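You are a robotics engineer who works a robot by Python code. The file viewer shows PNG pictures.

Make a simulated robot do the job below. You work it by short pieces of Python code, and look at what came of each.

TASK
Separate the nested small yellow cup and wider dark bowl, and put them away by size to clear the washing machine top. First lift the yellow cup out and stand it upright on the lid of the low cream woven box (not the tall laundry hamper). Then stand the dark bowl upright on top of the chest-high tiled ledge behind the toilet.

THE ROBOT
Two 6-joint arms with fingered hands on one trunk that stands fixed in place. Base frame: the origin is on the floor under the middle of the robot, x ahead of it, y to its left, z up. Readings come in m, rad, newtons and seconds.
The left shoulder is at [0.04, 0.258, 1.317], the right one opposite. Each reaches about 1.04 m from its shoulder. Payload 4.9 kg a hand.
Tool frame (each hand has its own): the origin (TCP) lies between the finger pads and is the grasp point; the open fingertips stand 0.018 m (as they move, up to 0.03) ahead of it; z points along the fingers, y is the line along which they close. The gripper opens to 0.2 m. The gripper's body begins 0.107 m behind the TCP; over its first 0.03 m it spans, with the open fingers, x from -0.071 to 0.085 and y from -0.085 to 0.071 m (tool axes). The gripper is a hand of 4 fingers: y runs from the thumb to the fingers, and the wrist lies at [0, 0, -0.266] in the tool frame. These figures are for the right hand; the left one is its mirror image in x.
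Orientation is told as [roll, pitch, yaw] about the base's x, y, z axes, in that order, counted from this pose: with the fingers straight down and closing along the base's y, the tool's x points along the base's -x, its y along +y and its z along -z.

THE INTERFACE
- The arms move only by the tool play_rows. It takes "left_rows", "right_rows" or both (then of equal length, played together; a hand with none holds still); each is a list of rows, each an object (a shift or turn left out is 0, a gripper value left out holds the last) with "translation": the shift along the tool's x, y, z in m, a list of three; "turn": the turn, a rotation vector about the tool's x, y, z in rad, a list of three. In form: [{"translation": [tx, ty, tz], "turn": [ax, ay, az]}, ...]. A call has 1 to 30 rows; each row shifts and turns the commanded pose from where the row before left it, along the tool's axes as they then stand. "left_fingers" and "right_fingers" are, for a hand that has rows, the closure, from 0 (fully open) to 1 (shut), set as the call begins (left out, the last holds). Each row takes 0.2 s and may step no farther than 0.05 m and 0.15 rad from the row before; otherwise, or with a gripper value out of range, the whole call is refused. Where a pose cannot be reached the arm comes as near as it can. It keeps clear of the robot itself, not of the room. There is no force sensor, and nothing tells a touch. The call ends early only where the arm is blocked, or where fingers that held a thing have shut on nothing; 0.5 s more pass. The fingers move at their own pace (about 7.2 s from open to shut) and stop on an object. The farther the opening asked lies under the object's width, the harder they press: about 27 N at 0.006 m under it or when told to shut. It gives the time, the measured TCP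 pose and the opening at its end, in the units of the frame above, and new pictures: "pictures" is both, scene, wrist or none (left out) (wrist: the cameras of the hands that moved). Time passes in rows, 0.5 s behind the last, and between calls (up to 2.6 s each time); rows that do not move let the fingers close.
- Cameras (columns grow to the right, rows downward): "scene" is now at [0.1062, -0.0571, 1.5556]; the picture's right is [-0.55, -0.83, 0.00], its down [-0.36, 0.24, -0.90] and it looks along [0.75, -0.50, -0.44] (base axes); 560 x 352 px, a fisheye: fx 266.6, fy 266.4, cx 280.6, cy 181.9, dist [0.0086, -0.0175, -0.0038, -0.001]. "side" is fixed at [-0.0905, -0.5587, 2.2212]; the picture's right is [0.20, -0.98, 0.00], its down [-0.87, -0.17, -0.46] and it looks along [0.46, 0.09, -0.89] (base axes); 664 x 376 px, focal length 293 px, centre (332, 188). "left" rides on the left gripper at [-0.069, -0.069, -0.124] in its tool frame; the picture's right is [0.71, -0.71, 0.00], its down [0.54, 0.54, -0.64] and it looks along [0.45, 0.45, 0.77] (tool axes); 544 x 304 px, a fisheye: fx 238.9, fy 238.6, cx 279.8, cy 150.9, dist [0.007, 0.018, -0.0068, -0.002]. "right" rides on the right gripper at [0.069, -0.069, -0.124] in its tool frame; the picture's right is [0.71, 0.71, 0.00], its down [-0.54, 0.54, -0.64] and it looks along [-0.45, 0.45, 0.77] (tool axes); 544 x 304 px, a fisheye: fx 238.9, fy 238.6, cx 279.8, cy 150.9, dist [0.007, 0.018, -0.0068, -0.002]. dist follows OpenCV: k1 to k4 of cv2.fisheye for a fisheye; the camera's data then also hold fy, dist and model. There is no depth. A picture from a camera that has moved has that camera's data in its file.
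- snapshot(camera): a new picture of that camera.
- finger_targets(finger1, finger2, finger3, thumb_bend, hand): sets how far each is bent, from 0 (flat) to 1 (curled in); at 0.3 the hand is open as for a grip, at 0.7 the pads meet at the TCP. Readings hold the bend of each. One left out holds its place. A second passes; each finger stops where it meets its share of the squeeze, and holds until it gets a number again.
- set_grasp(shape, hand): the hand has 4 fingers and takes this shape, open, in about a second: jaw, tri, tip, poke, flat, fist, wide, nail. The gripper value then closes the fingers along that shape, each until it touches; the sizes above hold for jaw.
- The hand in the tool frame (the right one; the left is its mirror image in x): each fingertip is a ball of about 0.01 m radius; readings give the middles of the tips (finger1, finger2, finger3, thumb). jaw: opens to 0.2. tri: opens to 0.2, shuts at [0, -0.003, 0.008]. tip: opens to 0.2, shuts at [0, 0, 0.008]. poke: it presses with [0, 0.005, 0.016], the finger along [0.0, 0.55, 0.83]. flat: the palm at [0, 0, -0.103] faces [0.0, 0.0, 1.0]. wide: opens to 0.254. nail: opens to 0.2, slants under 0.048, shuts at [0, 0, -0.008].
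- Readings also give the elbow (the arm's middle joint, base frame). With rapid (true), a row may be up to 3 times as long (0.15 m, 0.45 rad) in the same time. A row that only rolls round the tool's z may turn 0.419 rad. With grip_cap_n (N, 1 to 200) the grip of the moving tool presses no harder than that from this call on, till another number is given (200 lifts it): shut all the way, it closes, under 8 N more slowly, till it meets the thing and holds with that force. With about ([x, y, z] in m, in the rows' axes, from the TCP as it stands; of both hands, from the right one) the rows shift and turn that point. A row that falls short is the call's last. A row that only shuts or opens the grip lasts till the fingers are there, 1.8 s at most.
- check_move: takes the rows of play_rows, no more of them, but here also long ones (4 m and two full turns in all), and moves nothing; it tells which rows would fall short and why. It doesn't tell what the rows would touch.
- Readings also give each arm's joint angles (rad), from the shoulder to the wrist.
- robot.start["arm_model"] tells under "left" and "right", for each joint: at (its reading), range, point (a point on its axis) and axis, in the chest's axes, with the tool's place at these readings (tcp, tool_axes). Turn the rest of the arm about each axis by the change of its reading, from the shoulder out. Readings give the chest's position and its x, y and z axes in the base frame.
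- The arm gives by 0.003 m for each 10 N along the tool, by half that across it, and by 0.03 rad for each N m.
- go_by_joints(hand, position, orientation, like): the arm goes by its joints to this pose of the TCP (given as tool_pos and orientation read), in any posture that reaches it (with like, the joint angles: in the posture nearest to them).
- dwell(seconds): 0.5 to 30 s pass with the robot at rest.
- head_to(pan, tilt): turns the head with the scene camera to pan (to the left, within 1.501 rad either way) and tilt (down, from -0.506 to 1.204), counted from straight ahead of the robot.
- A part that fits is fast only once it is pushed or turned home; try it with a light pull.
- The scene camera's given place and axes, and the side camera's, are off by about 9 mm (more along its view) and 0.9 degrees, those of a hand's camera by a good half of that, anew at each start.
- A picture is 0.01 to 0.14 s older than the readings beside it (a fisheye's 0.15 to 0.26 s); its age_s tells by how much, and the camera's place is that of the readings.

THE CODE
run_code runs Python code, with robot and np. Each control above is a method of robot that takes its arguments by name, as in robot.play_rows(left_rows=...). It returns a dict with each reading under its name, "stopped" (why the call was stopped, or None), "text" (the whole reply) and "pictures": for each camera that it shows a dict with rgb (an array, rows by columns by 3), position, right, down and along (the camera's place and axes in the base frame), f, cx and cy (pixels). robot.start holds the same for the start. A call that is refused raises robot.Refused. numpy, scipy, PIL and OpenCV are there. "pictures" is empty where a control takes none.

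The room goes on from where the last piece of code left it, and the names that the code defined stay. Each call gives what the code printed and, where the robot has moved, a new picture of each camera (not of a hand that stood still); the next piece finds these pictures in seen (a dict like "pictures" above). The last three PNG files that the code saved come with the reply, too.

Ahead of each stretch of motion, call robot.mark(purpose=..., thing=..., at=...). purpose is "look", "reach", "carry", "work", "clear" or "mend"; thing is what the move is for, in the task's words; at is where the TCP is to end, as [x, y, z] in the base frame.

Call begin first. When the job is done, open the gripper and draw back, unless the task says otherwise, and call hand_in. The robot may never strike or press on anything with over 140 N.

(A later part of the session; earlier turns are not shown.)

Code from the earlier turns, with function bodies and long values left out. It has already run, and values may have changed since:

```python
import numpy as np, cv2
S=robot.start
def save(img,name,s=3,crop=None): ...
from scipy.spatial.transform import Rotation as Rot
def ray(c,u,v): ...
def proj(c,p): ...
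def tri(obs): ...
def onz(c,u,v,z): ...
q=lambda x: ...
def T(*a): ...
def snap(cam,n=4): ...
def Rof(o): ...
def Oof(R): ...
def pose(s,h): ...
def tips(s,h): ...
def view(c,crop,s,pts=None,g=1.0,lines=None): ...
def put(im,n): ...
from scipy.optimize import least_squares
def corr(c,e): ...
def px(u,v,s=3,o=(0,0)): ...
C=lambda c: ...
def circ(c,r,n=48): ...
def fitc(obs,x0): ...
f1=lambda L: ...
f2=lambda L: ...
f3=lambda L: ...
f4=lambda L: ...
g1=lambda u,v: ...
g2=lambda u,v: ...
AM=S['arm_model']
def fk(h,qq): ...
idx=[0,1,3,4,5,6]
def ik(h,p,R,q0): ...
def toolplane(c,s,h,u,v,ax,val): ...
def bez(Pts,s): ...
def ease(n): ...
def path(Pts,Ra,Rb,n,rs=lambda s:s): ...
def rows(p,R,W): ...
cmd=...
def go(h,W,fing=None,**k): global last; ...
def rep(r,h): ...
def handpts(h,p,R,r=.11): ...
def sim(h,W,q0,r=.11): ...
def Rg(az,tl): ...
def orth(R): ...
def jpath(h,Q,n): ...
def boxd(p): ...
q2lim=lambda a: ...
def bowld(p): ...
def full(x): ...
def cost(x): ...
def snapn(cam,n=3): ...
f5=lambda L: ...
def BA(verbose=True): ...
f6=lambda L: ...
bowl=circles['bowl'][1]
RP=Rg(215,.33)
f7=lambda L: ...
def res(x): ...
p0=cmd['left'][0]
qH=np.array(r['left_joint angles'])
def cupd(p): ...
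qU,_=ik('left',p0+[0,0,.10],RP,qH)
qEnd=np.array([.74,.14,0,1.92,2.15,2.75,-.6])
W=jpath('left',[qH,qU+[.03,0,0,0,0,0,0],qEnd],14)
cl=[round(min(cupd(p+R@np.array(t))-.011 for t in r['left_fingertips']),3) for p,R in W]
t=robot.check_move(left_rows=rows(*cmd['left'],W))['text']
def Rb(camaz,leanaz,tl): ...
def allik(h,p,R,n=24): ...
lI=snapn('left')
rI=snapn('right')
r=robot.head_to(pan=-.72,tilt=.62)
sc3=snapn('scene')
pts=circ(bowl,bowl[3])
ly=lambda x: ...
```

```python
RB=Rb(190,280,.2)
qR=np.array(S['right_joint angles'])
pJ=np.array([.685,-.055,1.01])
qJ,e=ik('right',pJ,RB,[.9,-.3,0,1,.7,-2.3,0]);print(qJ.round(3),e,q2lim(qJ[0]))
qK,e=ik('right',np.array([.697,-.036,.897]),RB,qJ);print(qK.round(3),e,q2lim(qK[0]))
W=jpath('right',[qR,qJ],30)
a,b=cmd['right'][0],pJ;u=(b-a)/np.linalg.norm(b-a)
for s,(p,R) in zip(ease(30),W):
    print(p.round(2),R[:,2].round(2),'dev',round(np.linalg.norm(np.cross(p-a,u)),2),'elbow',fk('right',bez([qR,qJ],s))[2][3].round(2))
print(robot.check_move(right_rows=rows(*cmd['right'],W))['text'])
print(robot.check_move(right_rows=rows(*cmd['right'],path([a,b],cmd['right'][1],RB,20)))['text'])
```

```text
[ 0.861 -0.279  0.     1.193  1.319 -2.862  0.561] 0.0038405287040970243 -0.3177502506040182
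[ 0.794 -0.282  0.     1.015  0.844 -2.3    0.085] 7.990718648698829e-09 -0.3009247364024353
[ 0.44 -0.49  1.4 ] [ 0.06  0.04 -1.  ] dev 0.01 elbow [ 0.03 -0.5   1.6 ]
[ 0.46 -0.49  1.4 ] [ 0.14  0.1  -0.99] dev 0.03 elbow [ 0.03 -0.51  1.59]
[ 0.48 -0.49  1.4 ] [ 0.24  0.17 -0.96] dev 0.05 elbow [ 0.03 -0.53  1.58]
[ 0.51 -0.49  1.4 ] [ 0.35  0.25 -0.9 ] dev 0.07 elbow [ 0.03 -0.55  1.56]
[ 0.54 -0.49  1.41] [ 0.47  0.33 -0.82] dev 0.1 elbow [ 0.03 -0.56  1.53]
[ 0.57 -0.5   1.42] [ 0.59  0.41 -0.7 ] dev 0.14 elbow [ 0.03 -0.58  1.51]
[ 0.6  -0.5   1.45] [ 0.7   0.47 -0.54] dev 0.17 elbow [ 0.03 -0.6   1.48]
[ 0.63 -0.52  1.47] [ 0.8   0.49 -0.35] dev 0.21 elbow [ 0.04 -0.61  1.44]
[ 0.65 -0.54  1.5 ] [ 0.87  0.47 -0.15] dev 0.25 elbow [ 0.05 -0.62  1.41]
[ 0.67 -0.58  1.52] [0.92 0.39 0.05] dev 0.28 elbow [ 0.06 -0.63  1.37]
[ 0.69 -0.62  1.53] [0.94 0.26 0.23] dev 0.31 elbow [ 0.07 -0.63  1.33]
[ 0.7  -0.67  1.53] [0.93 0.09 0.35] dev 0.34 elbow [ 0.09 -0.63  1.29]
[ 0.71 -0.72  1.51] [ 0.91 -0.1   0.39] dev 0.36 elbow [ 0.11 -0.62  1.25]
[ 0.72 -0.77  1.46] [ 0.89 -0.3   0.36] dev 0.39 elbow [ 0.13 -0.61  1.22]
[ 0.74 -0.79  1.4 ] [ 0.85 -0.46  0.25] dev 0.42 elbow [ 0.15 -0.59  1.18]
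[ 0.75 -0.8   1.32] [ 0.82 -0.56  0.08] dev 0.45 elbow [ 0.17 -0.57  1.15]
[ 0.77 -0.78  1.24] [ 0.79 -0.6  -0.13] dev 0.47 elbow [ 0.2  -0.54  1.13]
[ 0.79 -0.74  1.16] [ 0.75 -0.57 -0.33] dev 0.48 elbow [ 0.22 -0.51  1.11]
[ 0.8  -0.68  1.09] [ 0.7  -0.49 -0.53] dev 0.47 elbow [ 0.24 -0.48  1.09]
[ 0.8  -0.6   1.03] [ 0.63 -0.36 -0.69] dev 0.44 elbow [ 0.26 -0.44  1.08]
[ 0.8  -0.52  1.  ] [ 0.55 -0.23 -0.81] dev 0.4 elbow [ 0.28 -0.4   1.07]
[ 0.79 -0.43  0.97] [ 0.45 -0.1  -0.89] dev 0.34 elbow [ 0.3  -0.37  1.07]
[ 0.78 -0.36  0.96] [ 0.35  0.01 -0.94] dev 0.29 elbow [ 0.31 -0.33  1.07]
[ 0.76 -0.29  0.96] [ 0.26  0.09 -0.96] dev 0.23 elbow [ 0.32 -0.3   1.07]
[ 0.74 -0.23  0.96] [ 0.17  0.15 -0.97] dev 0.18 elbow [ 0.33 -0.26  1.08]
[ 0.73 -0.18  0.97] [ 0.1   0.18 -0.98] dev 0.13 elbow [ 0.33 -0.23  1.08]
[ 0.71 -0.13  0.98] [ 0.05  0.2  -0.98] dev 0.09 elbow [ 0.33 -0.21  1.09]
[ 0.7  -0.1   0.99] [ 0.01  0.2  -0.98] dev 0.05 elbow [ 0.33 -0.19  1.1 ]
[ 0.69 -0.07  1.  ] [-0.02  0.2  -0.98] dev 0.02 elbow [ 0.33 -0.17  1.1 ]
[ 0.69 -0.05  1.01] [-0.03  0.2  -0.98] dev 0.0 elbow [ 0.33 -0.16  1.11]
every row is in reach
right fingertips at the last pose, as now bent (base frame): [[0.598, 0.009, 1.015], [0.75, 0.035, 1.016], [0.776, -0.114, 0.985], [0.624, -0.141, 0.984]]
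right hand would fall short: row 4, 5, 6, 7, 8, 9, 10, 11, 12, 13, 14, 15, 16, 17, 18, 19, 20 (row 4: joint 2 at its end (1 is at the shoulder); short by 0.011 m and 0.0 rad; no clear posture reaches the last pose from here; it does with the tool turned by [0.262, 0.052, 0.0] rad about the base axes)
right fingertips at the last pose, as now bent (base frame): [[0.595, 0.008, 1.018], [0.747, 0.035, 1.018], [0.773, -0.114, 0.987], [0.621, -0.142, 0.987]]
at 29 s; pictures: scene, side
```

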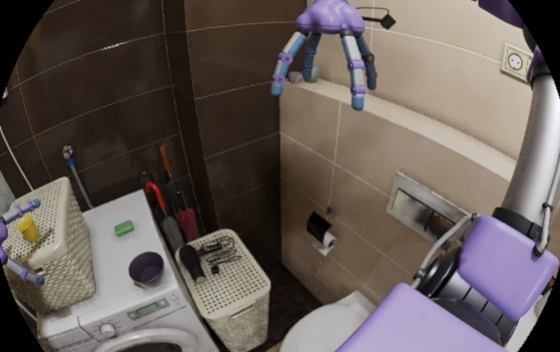

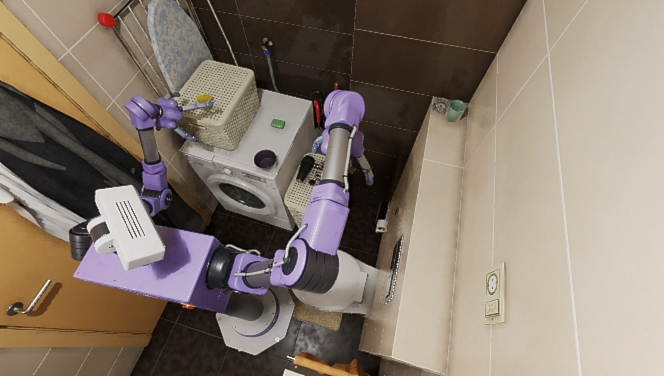

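```python
RB=Rb(210,300,.2)
pJ=np.array([.697,-.05,.975])
qJ,e=ik('right',pJ,RB,[.9,-.3,0,1,.7,-2.3,0]);print(qJ.round(3),e,q2lim(qJ[0]))
qK,e=ik('right',np.array([.697,-.036,.897]),RB,qJ);print(qK.round(3),e,q2lim(qK[0]))
front=lambda x:-.7913+(.6107-x)*.075
def ledged(p): return min(np.hypot(max(p[1]-front(p[0]),0),max(p[2]-1.255,0)),p[1]-front(p[0])+.156)
def cost(x):
    Q=[qR]+[full(x[6*i:6*i+6]) for i in range(3)]+[qJ];r=[];pp,RR,_=fk('right',qR);qp=qR
    for s in np.linspace(0,1,21)[1:]:
        qq=bez(Q,s);p,R,J=fk('right',qq);hp=handpts('right',p,R)
        r+=list(p-pp)+list(.10*Rot.from_matrix(R@RR.T).as_rotvec())+list(.07*(qq-qp));pp,RR,qp=p,R,qq
        r+=[3*max(0,.10-min(ledged(a)-b for a,b in hp)),3*max(0,.045-min(bowld(a)-b for a,b in hp)),3*max(0,.94-min(a[2]-b for a,b in hp))]
        r+=[3*max(0,q2lim(qq[0])+.025-qq[1]),3*max(0,abs(qq[5])-2.75),3*max(0,qq[3]-2.3),3*max(0,qq[1]-2.5)]
    return np.array(r)
x0=np.concatenate([(qR+(qJ-qR)*t+np.array([0,0,0,.6,0,0,0]))[idx] for t in(.25,.5,.75)])
o=least_squares(cost,x0,max_nfev=40)
QQ=[qR]+[full(o.x[6*i:6*i+6]) for i in range(3)]+[qJ]
W=jpath('right',QQ,30);W[-1]=(pJ,RB)
for s,(p,R) in zip(ease(30),W):
    qq=bez(QQ,s);J=fk('right',qq)[2];hp=handpts('right',p,R)
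    print(p.round(2),R[:,2].round(2),qq.round(2),'el',J[3].round(2),'wr',J[5].round(2),round(min(ledged(a)-b for a,b in hp),2),round(min(bowld(a)-b for a,b in hp),2))
rr=rows(*cmd['right'],W);print(max(np.linalg.norm(x['translation']) for x in rr),max(np.linalg.norm(x['turn']) for x in rr))
print(robot.check_move(right_rows=rr)['text'])
```

```text
[ 0.916 -0.268  0.     1.006  1.151 -2.666  0.042] 1.370008643546546e-13 -0.3315575015540558
[ 0.864 -0.276  0.     0.894  0.872 -2.327 -0.23 ] 7.228065911633057e-13 -0.31849401661575083
[ 0.44 -0.48  1.4 ] [ 0.01  0.07 -1.  ] [ 0.11  2.46  0.    1.62 -1.27  1.99  1.35] el [ 0.04 -0.49  1.61] wr [ 0.44 -0.5   1.66] 0.22 0.59
[ 0.45 -0.48  1.39] [ 0.03  0.15 -0.99] [ 0.08  2.43  0.    1.59 -1.19  1.96  1.35] el [ 0.05 -0.5   1.6 ] wr [ 0.44 -0.52  1.65] 0.22 0.58
[ 0.47 -0.47  1.38] [ 0.05  0.26 -0.97] [ 0.05  2.4   0.    1.57 -1.1   1.91  1.33] el [ 0.06 -0.51  1.59] wr [ 0.45 -0.53  1.64] 0.22 0.58
[ 0.48 -0.45  1.37] [ 0.07  0.37 -0.93] [ 0.02  2.36  0.    1.55 -1.    1.86  1.31] el [ 0.07 -0.52  1.58] wr [ 0.46 -0.55  1.62] 0.23 0.57
[ 0.5  -0.44  1.36] [ 0.09  0.49 -0.87] [-0.02  2.3   0.    1.54 -0.88  1.8   1.28] el [ 0.08 -0.54  1.57] wr [ 0.47 -0.57  1.59] 0.25 0.56
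[ 0.52 -0.42  1.34] [ 0.12  0.61 -0.78] [-0.06  2.24  0.    1.55 -0.75  1.71  1.24] el [ 0.09 -0.55  1.55] wr [ 0.48 -0.58  1.55] 0.25 0.54
[ 0.53 -0.4   1.32] [ 0.15  0.73 -0.67] [-0.1   2.16  0.    1.57 -0.62  1.62  1.18] el [ 0.09 -0.57  1.52] wr [ 0.49 -0.6   1.5 ] 0.23 0.51
[ 0.55 -0.38  1.3 ] [ 0.19  0.82 -0.53] [-0.14  2.07  0.    1.61 -0.48  1.5   1.11] el [ 0.1  -0.59  1.49] wr [ 0.49 -0.6   1.44] 0.19 0.46
[ 0.56 -0.36  1.28] [ 0.26  0.89 -0.38] [-0.17  1.97  0.    1.67 -0.33  1.36  1.03] el [ 0.1  -0.6   1.45] wr [ 0.49 -0.6   1.38] 0.15 0.41
[ 0.57 -0.34  1.27] [ 0.34  0.92 -0.21] [-0.21  1.85  0.    1.73 -0.19  1.2   0.94] el [ 0.09 -0.62  1.41] wr [ 0.48 -0.59  1.32] 0.13 0.37
[ 0.58 -0.33  1.25] [ 0.44  0.89 -0.06] [-0.23  1.73  0.    1.81 -0.04  1.02  0.84] el [ 0.09 -0.63  1.37] wr [ 0.47 -0.56  1.27] 0.14 0.33
[ 0.6  -0.31  1.24] [0.56 0.83 0.05] [-0.24  1.59  0.    1.9   0.11  0.81  0.74] el [ 0.07 -0.63  1.32] wr [ 0.45 -0.53  1.22] 0.17 0.3
[ 0.61 -0.3   1.22] [0.67 0.73 0.12] [-0.25  1.44  0.    1.99  0.25  0.59  0.63] el [ 0.06 -0.63  1.26] wr [ 0.43 -0.5   1.19] 0.2 0.28
[ 0.62 -0.29  1.2 ] [0.77 0.62 0.14] [-0.24  1.29  0.    2.08  0.39  0.34  0.53] el [ 0.05 -0.62  1.21] wr [ 0.41 -0.46  1.17] 0.24 0.26
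[ 0.62 -0.28  1.19] [0.84 0.53 0.1 ] [-0.22  1.13  0.    2.15  0.52  0.08  0.42] el [ 0.04 -0.6   1.16] wr [ 0.4  -0.42  1.16] 0.28 0.24
[ 0.62 -0.27  1.17] [0.89 0.45 0.03] [-0.19  0.98  0.    2.21  0.65 -0.19  0.33] el [ 0.03 -0.57  1.11] wr [ 0.39 -0.39  1.16] 0.31 0.23
[ 0.63 -0.26  1.15] [ 0.91  0.41 -0.07] [-0.14  0.82  0.    2.26  0.76 -0.47  0.24] el [ 0.04 -0.53  1.06] wr [ 0.38 -0.36  1.17] 0.33 0.21
[ 0.63 -0.24  1.13] [ 0.9   0.39 -0.18] [-0.08  0.67  0.    2.28  0.86 -0.75  0.16] el [ 0.05 -0.49  1.02] wr [ 0.39 -0.34  1.18] 0.36 0.2
[ 0.63 -0.22  1.11] [ 0.87  0.4  -0.29] [-0.01  0.52  0.    2.28  0.95 -1.03  0.1 ] el [ 0.07 -0.44  0.99] wr [ 0.4  -0.33  1.19] 0.37 0.18
[ 0.63 -0.21  1.1 ] [ 0.82  0.41 -0.4 ] [ 0.07  0.38  0.    2.24  1.02 -1.29  0.04] el [ 0.1  -0.4   0.97] wr [ 0.41 -0.31  1.2 ] 0.39 0.17
[ 0.64 -0.19  1.08] [ 0.75  0.43 -0.5 ] [ 0.16  0.26  0.    2.18  1.09 -1.54  0.  ] el [ 0.13 -0.35  0.97] wr [ 0.44 -0.3   1.21] 0.4 0.15
[ 0.65 -0.17  1.06] [ 0.67  0.45 -0.59] [ 0.25  0.14  0.    2.1   1.13 -1.77 -0.02] el [ 0.16 -0.31  0.97] wr [ 0.47 -0.29  1.22] 0.42 0.13
[ 0.66 -0.15  1.05] [ 0.58  0.46 -0.68] [ 0.35  0.05  0.    1.99  1.17 -1.98 -0.04] el [ 0.2  -0.27  0.98] wr [ 0.51 -0.27  1.23] 0.44 0.12
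[ 0.67 -0.13  1.03] [ 0.47  0.45 -0.76] [ 0.45 -0.04  0.    1.85  1.19 -2.15 -0.04] el [ 0.23 -0.24  0.99] wr [ 0.55 -0.25  1.24] 0.46 0.1
[ 0.68 -0.11  1.02] [ 0.36  0.43 -0.83] [ 0.54 -0.11  0.    1.71  1.2  -2.3  -0.04] el [ 0.26 -0.22  1.02] wr [ 0.59 -0.22  1.24] 0.49 0.09
[ 0.69 -0.09  1.01] [ 0.24  0.4  -0.88] [ 0.64 -0.16  0.    1.55  1.2  -2.42 -0.03] el [ 0.29 -0.2   1.04] wr [ 0.63 -0.19  1.25] 0.53 0.08
[ 0.7  -0.07  1.  ] [ 0.14  0.35 -0.93] [ 0.72 -0.2   0.    1.4   1.19 -2.51 -0.01] el [ 0.31 -0.18  1.06] wr [ 0.66 -0.16  1.25] 0.56 0.07
[ 0.7  -0.06  0.99] [ 0.04  0.29 -0.96] [ 0.8  -0.23  0.    1.25  1.18 -2.58  0.01] el [ 0.32 -0.17  1.09] wr [ 0.69 -0.14  1.24] 0.59 0.07
[ 0.7  -0.05  0.98] [-0.04  0.23 -0.97] [ 0.87 -0.25  0.    1.12  1.16 -2.63  0.03] el [ 0.34 -0.16  1.11] wr [ 0.71 -0.11  1.24] 0.61 0.06
[ 0.7  -0.05  0.98] [-0.1   0.17 -0.98] [ 0.92 -0.27  0.    1.01  1.15 -2.67  0.04] el [ 0.35 -0.16  1.12] wr [ 0.72 -0.1   1.24] 0.63 0.05
0.03166344003775476 0.18601948634434964
every row is in reach
right fingertips at the last pose, as now bent (base frame): [[0.592, -0.022, 0.982], [0.725, 0.055, 0.983], [0.801, -0.076, 0.952], [0.667, -0.154, 0.952]]
at 29 s; pictures: scene, side
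```

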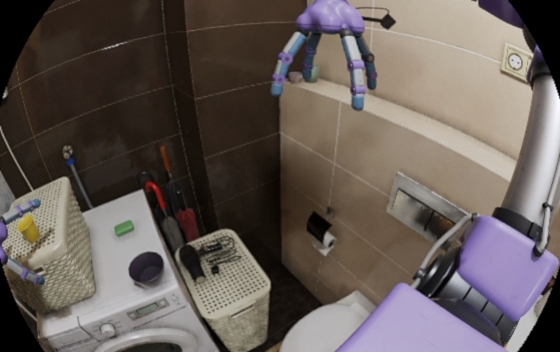

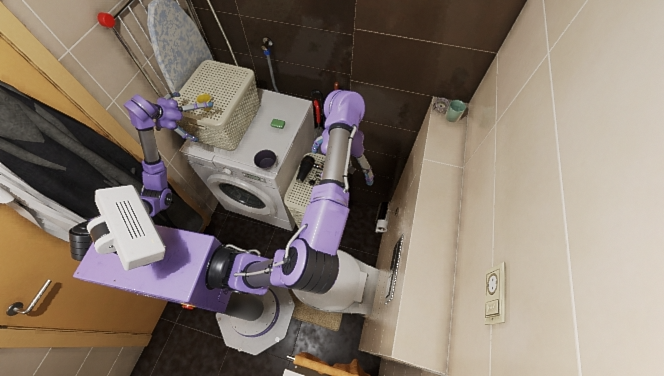

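```python
ss=np.linspace(0,1,401);F=[fk('right',bez(QQ,s)) for s in ss]
d=np.r_[0,np.cumsum([Rot.from_matrix(F[i+1][1]@F[i][1].T).magnitude() for i in range(400)])];print(d[-1])
w=np.ones(30);w[:3]=[.4,.7,.9];w[-4:]=[.9,.75,.55,.3];w=np.cumsum(w)/w.sum()
W=[(lambda f:(f[0],orth(f[1])))(fk('right',bez(QQ,s))) for s in np.interp(w*d[-1],d,ss)];W[-1]=(pJ,RB)
rr=rows(*cmd['right'],W);mt,mr=max(np.linalg.norm(x['translation']) for x in rr),max(np.linalg.norm(x['turn']) for x in rr);print(mt,mr)
t=robot.check_move(right_rows=rr)['text'];print(t)
if t.startswith('every') and mt<.05 and mr<.15:
    robot.mark(purpose="reach",thing="dark bowl",at=[.697,-.036,.895])
    r=go('right',W,fing=.22);sJ=r
    rJ=snapn('right');scJ=snapn('scene');sdJ=snapn('side');lJ=snapn('left')
    pts=np.r_[circ(bowl,bowl[3]),tips(r,'right')]
    put(view(C(rJ),(0,0,544,304),3,pts,g=.8),'a.png')
    put(np.hstack([view(C(scJ),(90,190,210,310),7,pts),view(C(lJ),(200,140,320,260),7,pts)]),'b.png')
```

```text
4.092367247591595
0.03208384009647884 0.14881439326382812
every row is in reach
right fingertips at the last pose, as now bent (base frame): [[0.591, -0.022, 0.983], [0.725, 0.056, 0.983], [0.8, -0.075, 0.952], [0.667, -0.153, 0.952]]
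stopped None t 35.7 pos [ 0.6974 -0.0491  0.9751] ori [0.142, 0.142, -0.25] err [0.0004 0.0009 0.0001] [-0.     0.001  0.002]
 gap 0.1542 [0.39, 0.39, 0.39, 0.39] [[0.0877, 0.0005, 0.0077], [0.0, 0.0872, 0.0077], [-0.0877, 0.0006, 0.0087], [-0.0008, -0.0879, 0.0087]] q [0.915, -0.269, 0.0, 1.009, 1.152, -2.669, 0.042]
at 36 s; pictures: scene, right, side, a.png, b.png
```

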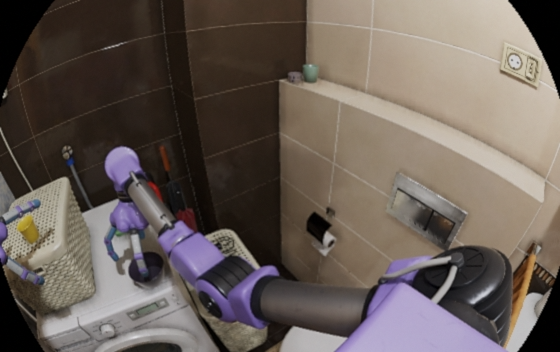

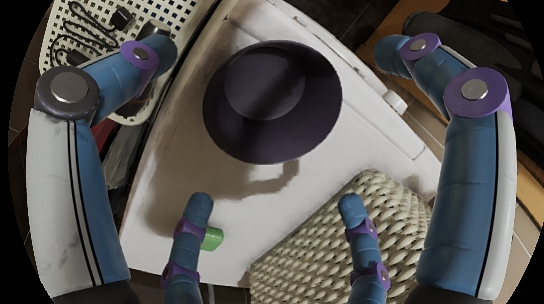

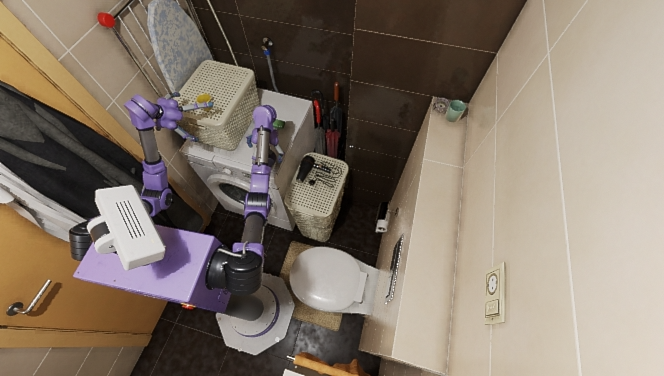

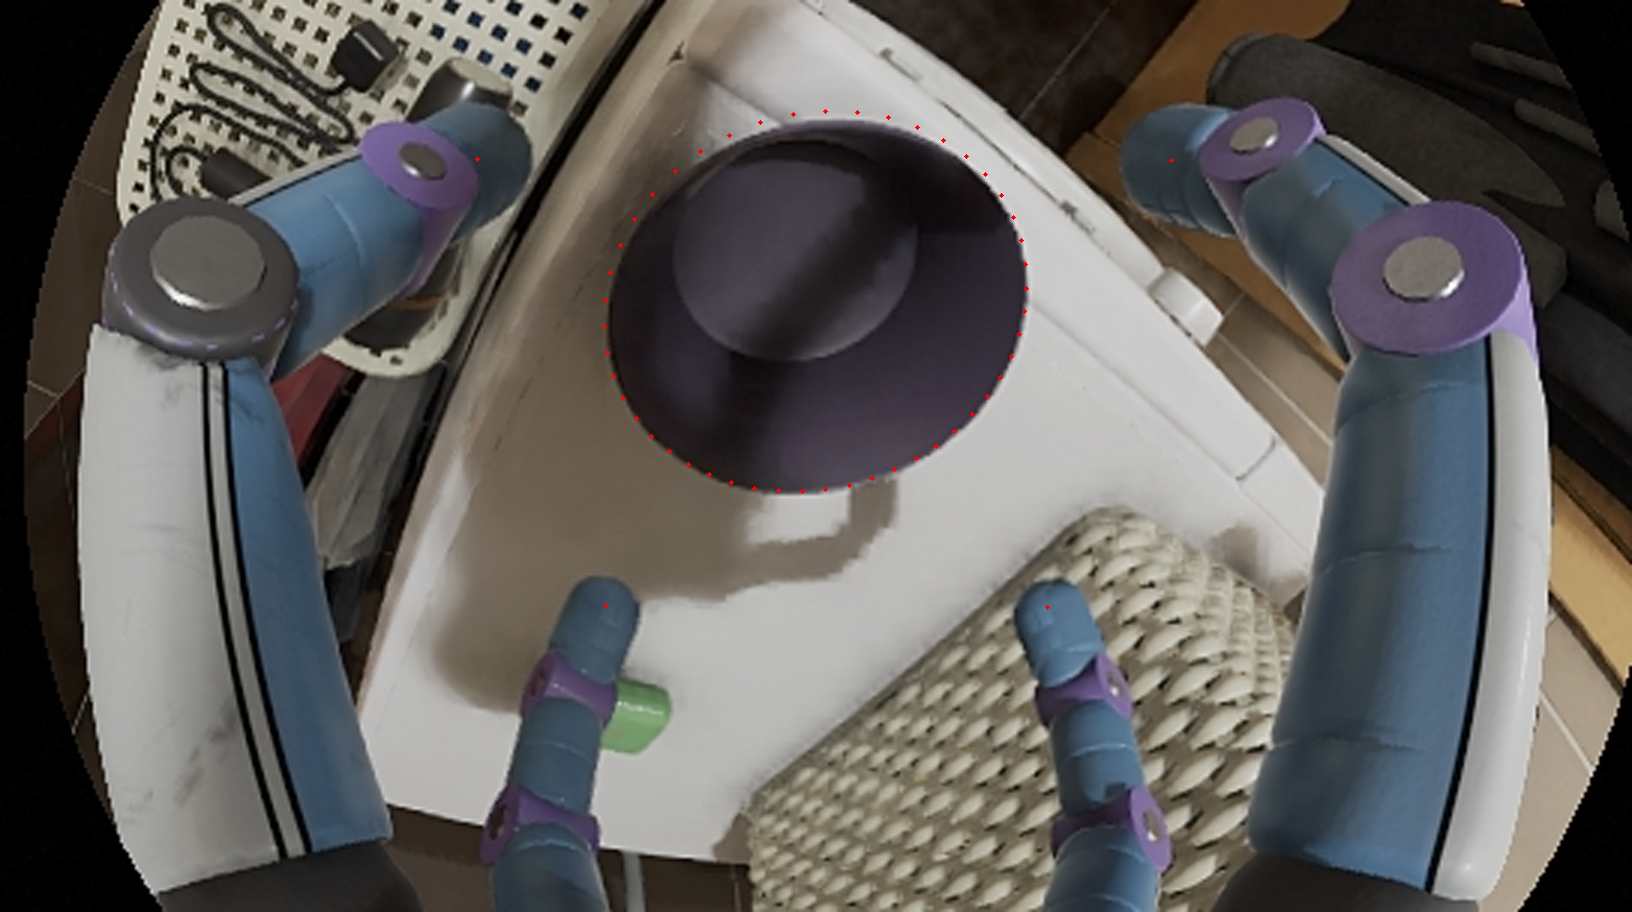

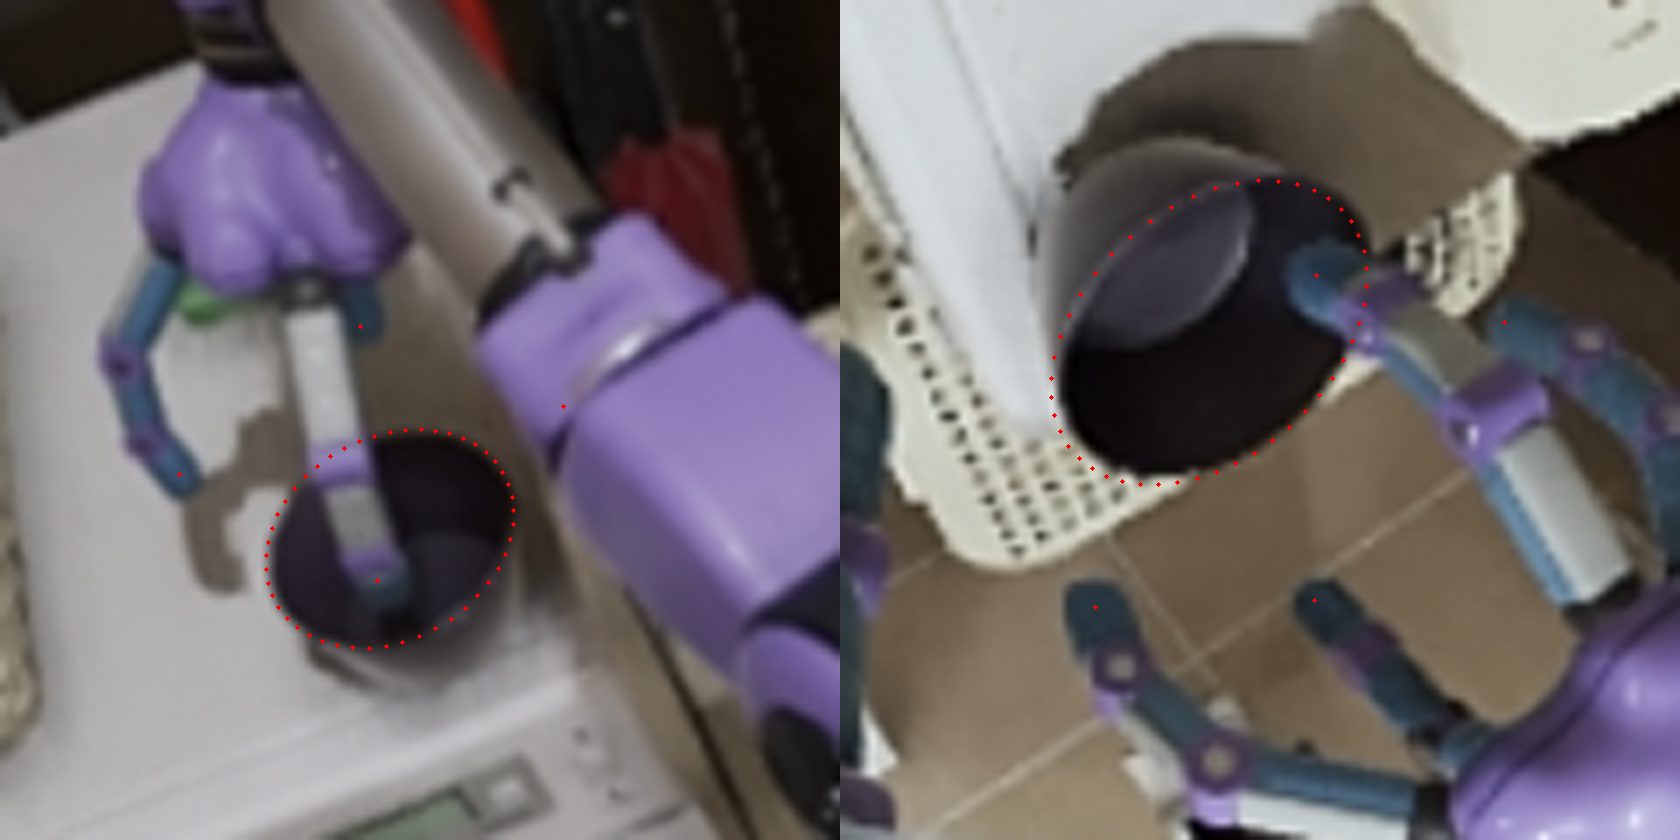

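```python
ob=[(rJ,[px(*a) for a in[(608,320),(635,228),(700,163),(830,119),(930,138),(1000,200),(1027,290),(1000,380),(920,458),(790,493),(690,466),(630,405)]]),
(lI,[px(u,v,10,(215,135)) for u,v in[(140,600),(165,480),(260,380),(450,300),(545,345),(585,440),(550,560),(440,670),(280,730),(180,700)]]),
(rI,[px(u-750,v,10,(335,115)) for u,v in[(932,430),(1040,522),(1190,475),(1260,355),(1150,257),(1000,305)]])]
b2,e=fitc(ob,bowl);print(b2,e)
lv=np.array([np.cos(np.radians(300)),np.sin(np.radians(300)),0])
pK=np.r_[b2[:2],.886]-.003*lv-RB[:,2]*.008-np.array([.0003,.0005,0]);print(pK)
W=path([pJ,np.r_[pK[:2],.955],np.r_[pK[:2],.92],pK],RB,RB,8)
t=robot.check_move(right_rows=rows(*cmd['right'],W))['text'];print(t)
if t.startswith('every'):
    r=go('right',W);sK=r
    rK=snapn('right');lK=snapn('left')
    pts=np.r_[circ(b2,b2[3]),tips(r,'right')];print(tips(r,'right'),np.linalg.norm(tips(r,'right')[:,:2]-b2[:2],axis=1))
    put(view(C(rK),(0,0,544,304),3,pts,g=.8),'a.png')
    put(view(C(lK),(190,120,330,260),7,pts),'b.png')
```

```text
[ 0.6985 -0.0323  0.9099  0.0614] 1.0064635723481652
[ 0.69749468 -0.03157835  0.89384053]
every row is in reach
right fingertips at the last pose, as now bent (base frame): [[0.612, -0.008, 0.899], [0.72, 0.054, 0.899], [0.781, -0.052, 0.874], [0.673, -0.114, 0.874]]
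stopped None t 37.8 pos [ 0.6981 -0.0295  0.8921] ori [0.143, 0.14, -0.252] err [ 0.0006  0.0021 -0.0017] [ 0.    -0.001 -0.   ]
 gap 0.1542 [0.39, 0.39, 0.39, 0.39] [[0.0877, 0.0005, 0.0077], [0.0, 0.0872, 0.0077], [-0.0877, 0.0006, 0.0087], [-0.0008, -0.0879, 0.0087]] q [0.874, -0.281, 0.0, 0.866, 0.845, -2.288, -0.251]
[[ 0.61337762 -0.00604206  0.89686165]
 [ 0.72054367  0.05497938  0.89685872]
 [ 0.7815042  -0.04908082  0.87141979]
 [ 0.6746264  -0.11201621  0.87105708]] [0.0890803  0.09002008 0.08468349 0.08321432]
at 38 s; pictures: scene, right, side, a.png, b.png
```

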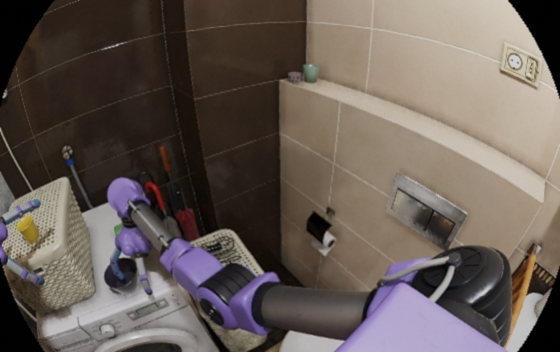

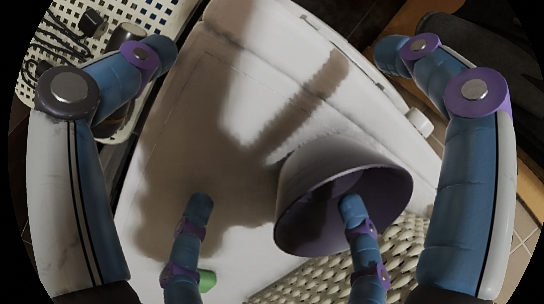

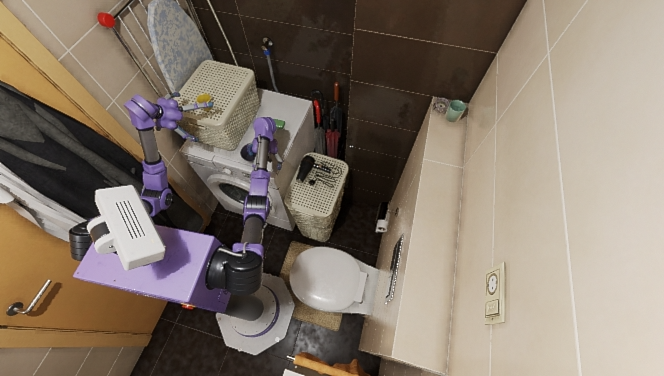

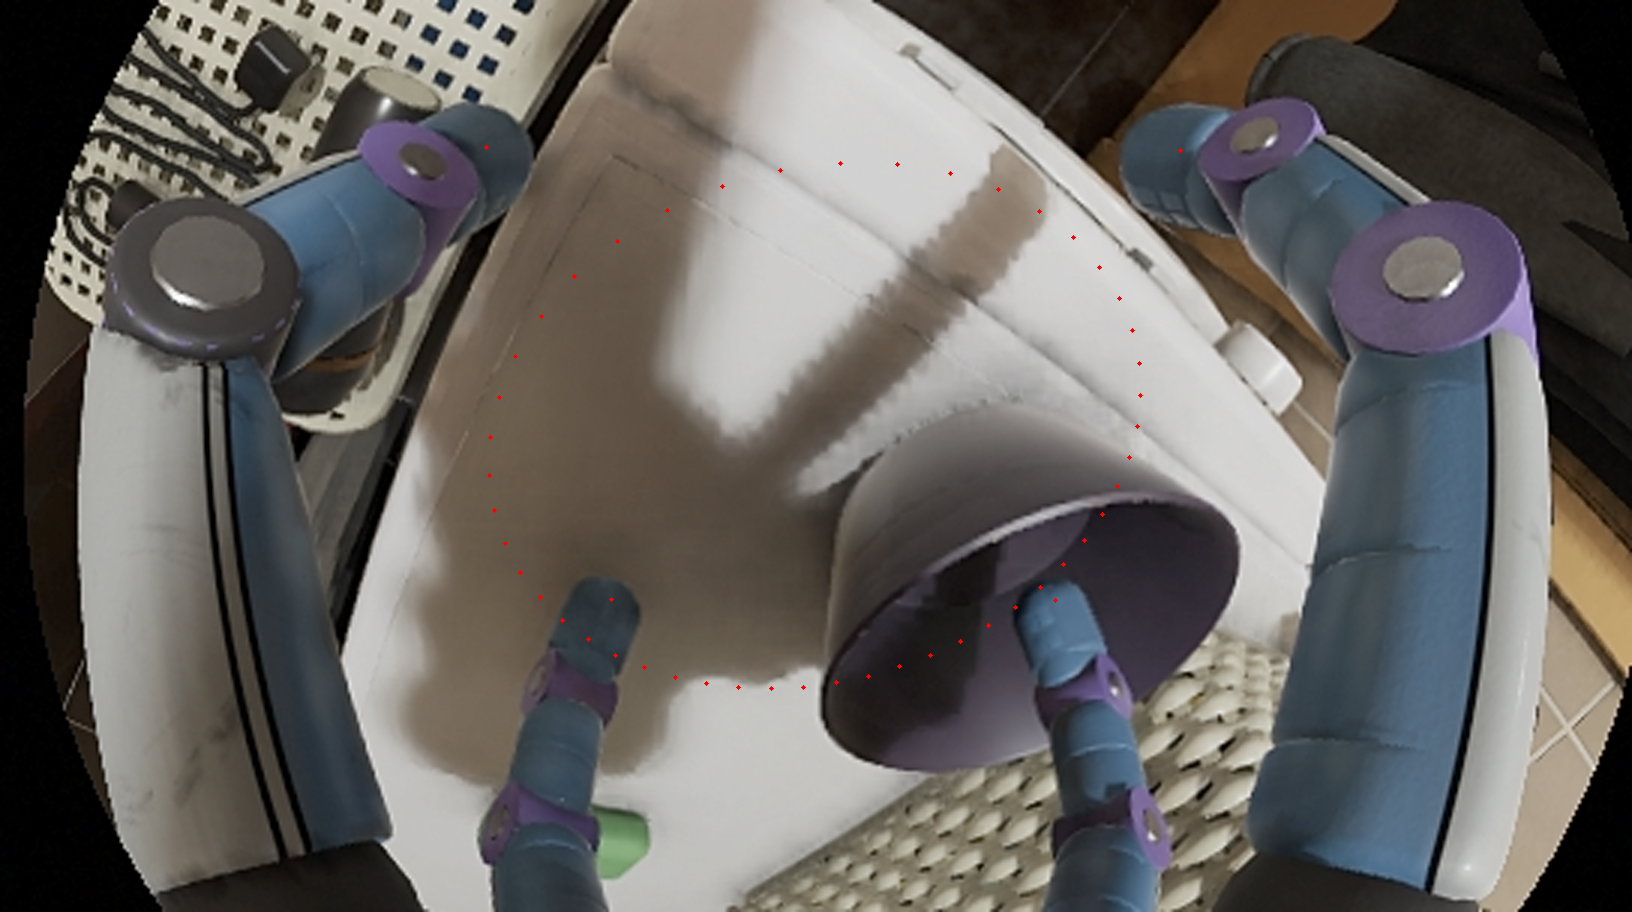

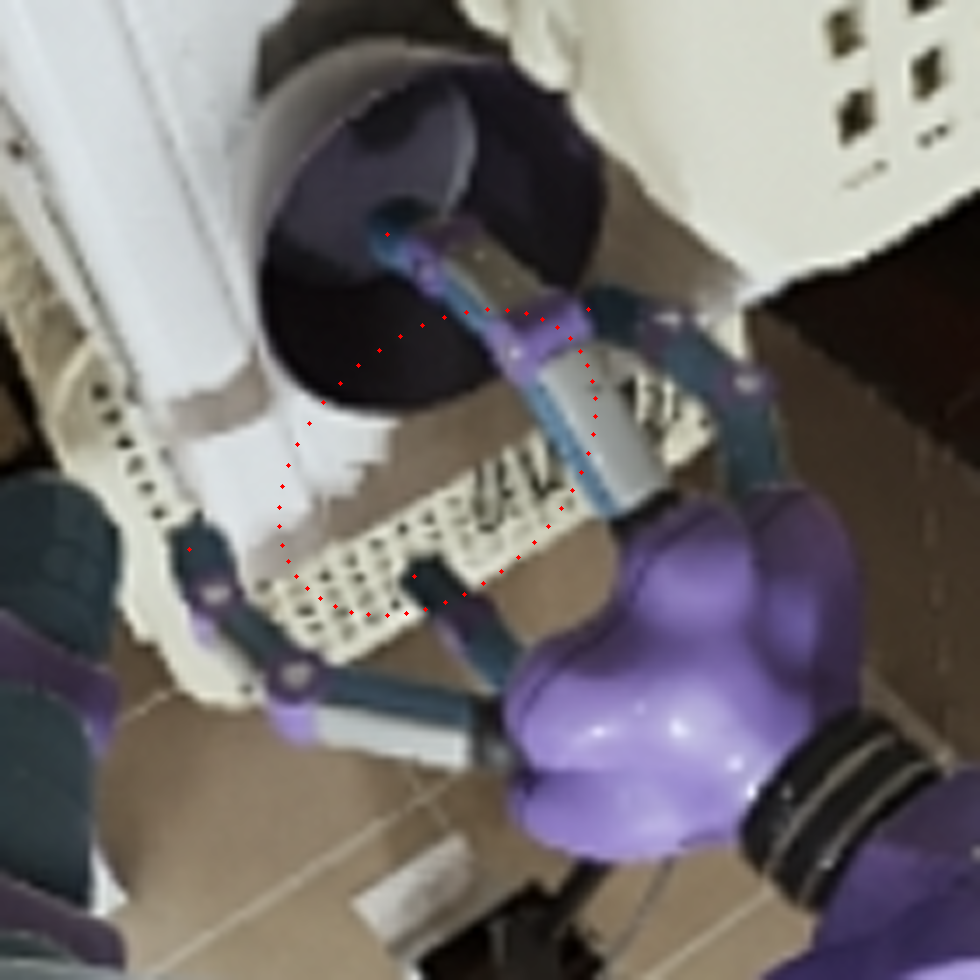

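```python
scK=snapn('scene');sdK=snapn('side');rK=snapn('right')
ob=[(rK,[px(*a) for a in[(822,705),(845,648),(900,584),(980,535),(1060,502),(1140,491),(1205,502),(1239,555),(1222,615),(1170,680),(1030,755),(930,770),(860,757)]]),
(lK,[px(u,v,7,(190,120)) for u,v in[(255,290),(285,180),(370,95),(480,58),(603,200),(590,265),(470,392),(385,412),(290,375)]])]
b3,e=fitc(ob,[.71,.07,.911,.061]);print(b3,e)
print(rK['position'],pose(sK,'right')[0]+pose(sK,'right')[1]@np.array([.069,-.069,-.124]),rJ['position'],pose(sJ,'right')[0]+pose(sJ,'right')[1]@np.array([.069,-.069,-.124]))
pts=np.r_[circ(b3,b3[3]),circ([*b3[:2],.851],.045)]
put(view(C(rK),(240,110,440,280),7,pts,g=.7),'a.png')
put(np.hstack([view(C(scK),(70,200,190,320),7,pts),view(C(sdK),(195,95,315,215),7,pts)]),'b.png')
put(np.vstack([view(sdJ,(140,40,400,250),4),view(sdK,(140,40,400,250),4)]),'c.png')
print(rows(pJ,RB,W))
```

```text
[0.7297 0.0519 0.9114 0.0612] 1.085517100339835
[ 0.6269 -0.0997  1.0134] [ 0.62575483 -0.09964416  1.01352477] [ 0.624  -0.1188  1.0961] [ 0.62547039 -0.11934239  1.09671471]
[{'translation': [0.000178285228624233, 0.0029045816041512362, 0.005057097771148788], 'turn': [2.766318030028339e-19, 2.7478943812626075e-17, -1.3877787807814457e-17]}, {'translation': [-7.629416331529413e-05, 0.0035595893046687244, 0.008935382226657362], 'turn': [0.0, 0.0, 0.0]}, {'translation': [-0.0006488117236747846, 0.0026465824620678217, 0.012142645084886178], 'turn': [0.0, 0.0, 0.0]}, {'translation': [-0.0012692676288799554, 0.0010010975136853235, 0.01410226961994643], 'turn': [0.0, 0.0, 0.0]}, {'translation': [-0.0016629533445873751, -0.0004802945081402928, 0.014334966829591109], 'turn': [0.0, 0.0, 0.0]}, {'translation': [-0.0016862024521208697, -0.0012569941405882416, 0.012755819295149087], 'turn': [0.0,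 0.0, 0.0]}, {'translation': [-0.0013607437467436686, -0.0012736400694480115, 0.009694586388931654], 'turn': [0.0, 0.0, 0.0]}, {'translation': [-0.000806656607770099, -0.0008016361227856193, 0.005639270829115741], 'turn': [0.0, 0.0, 0.0]}]
at 38 s; pictures: a.png, b.png, c.png
```

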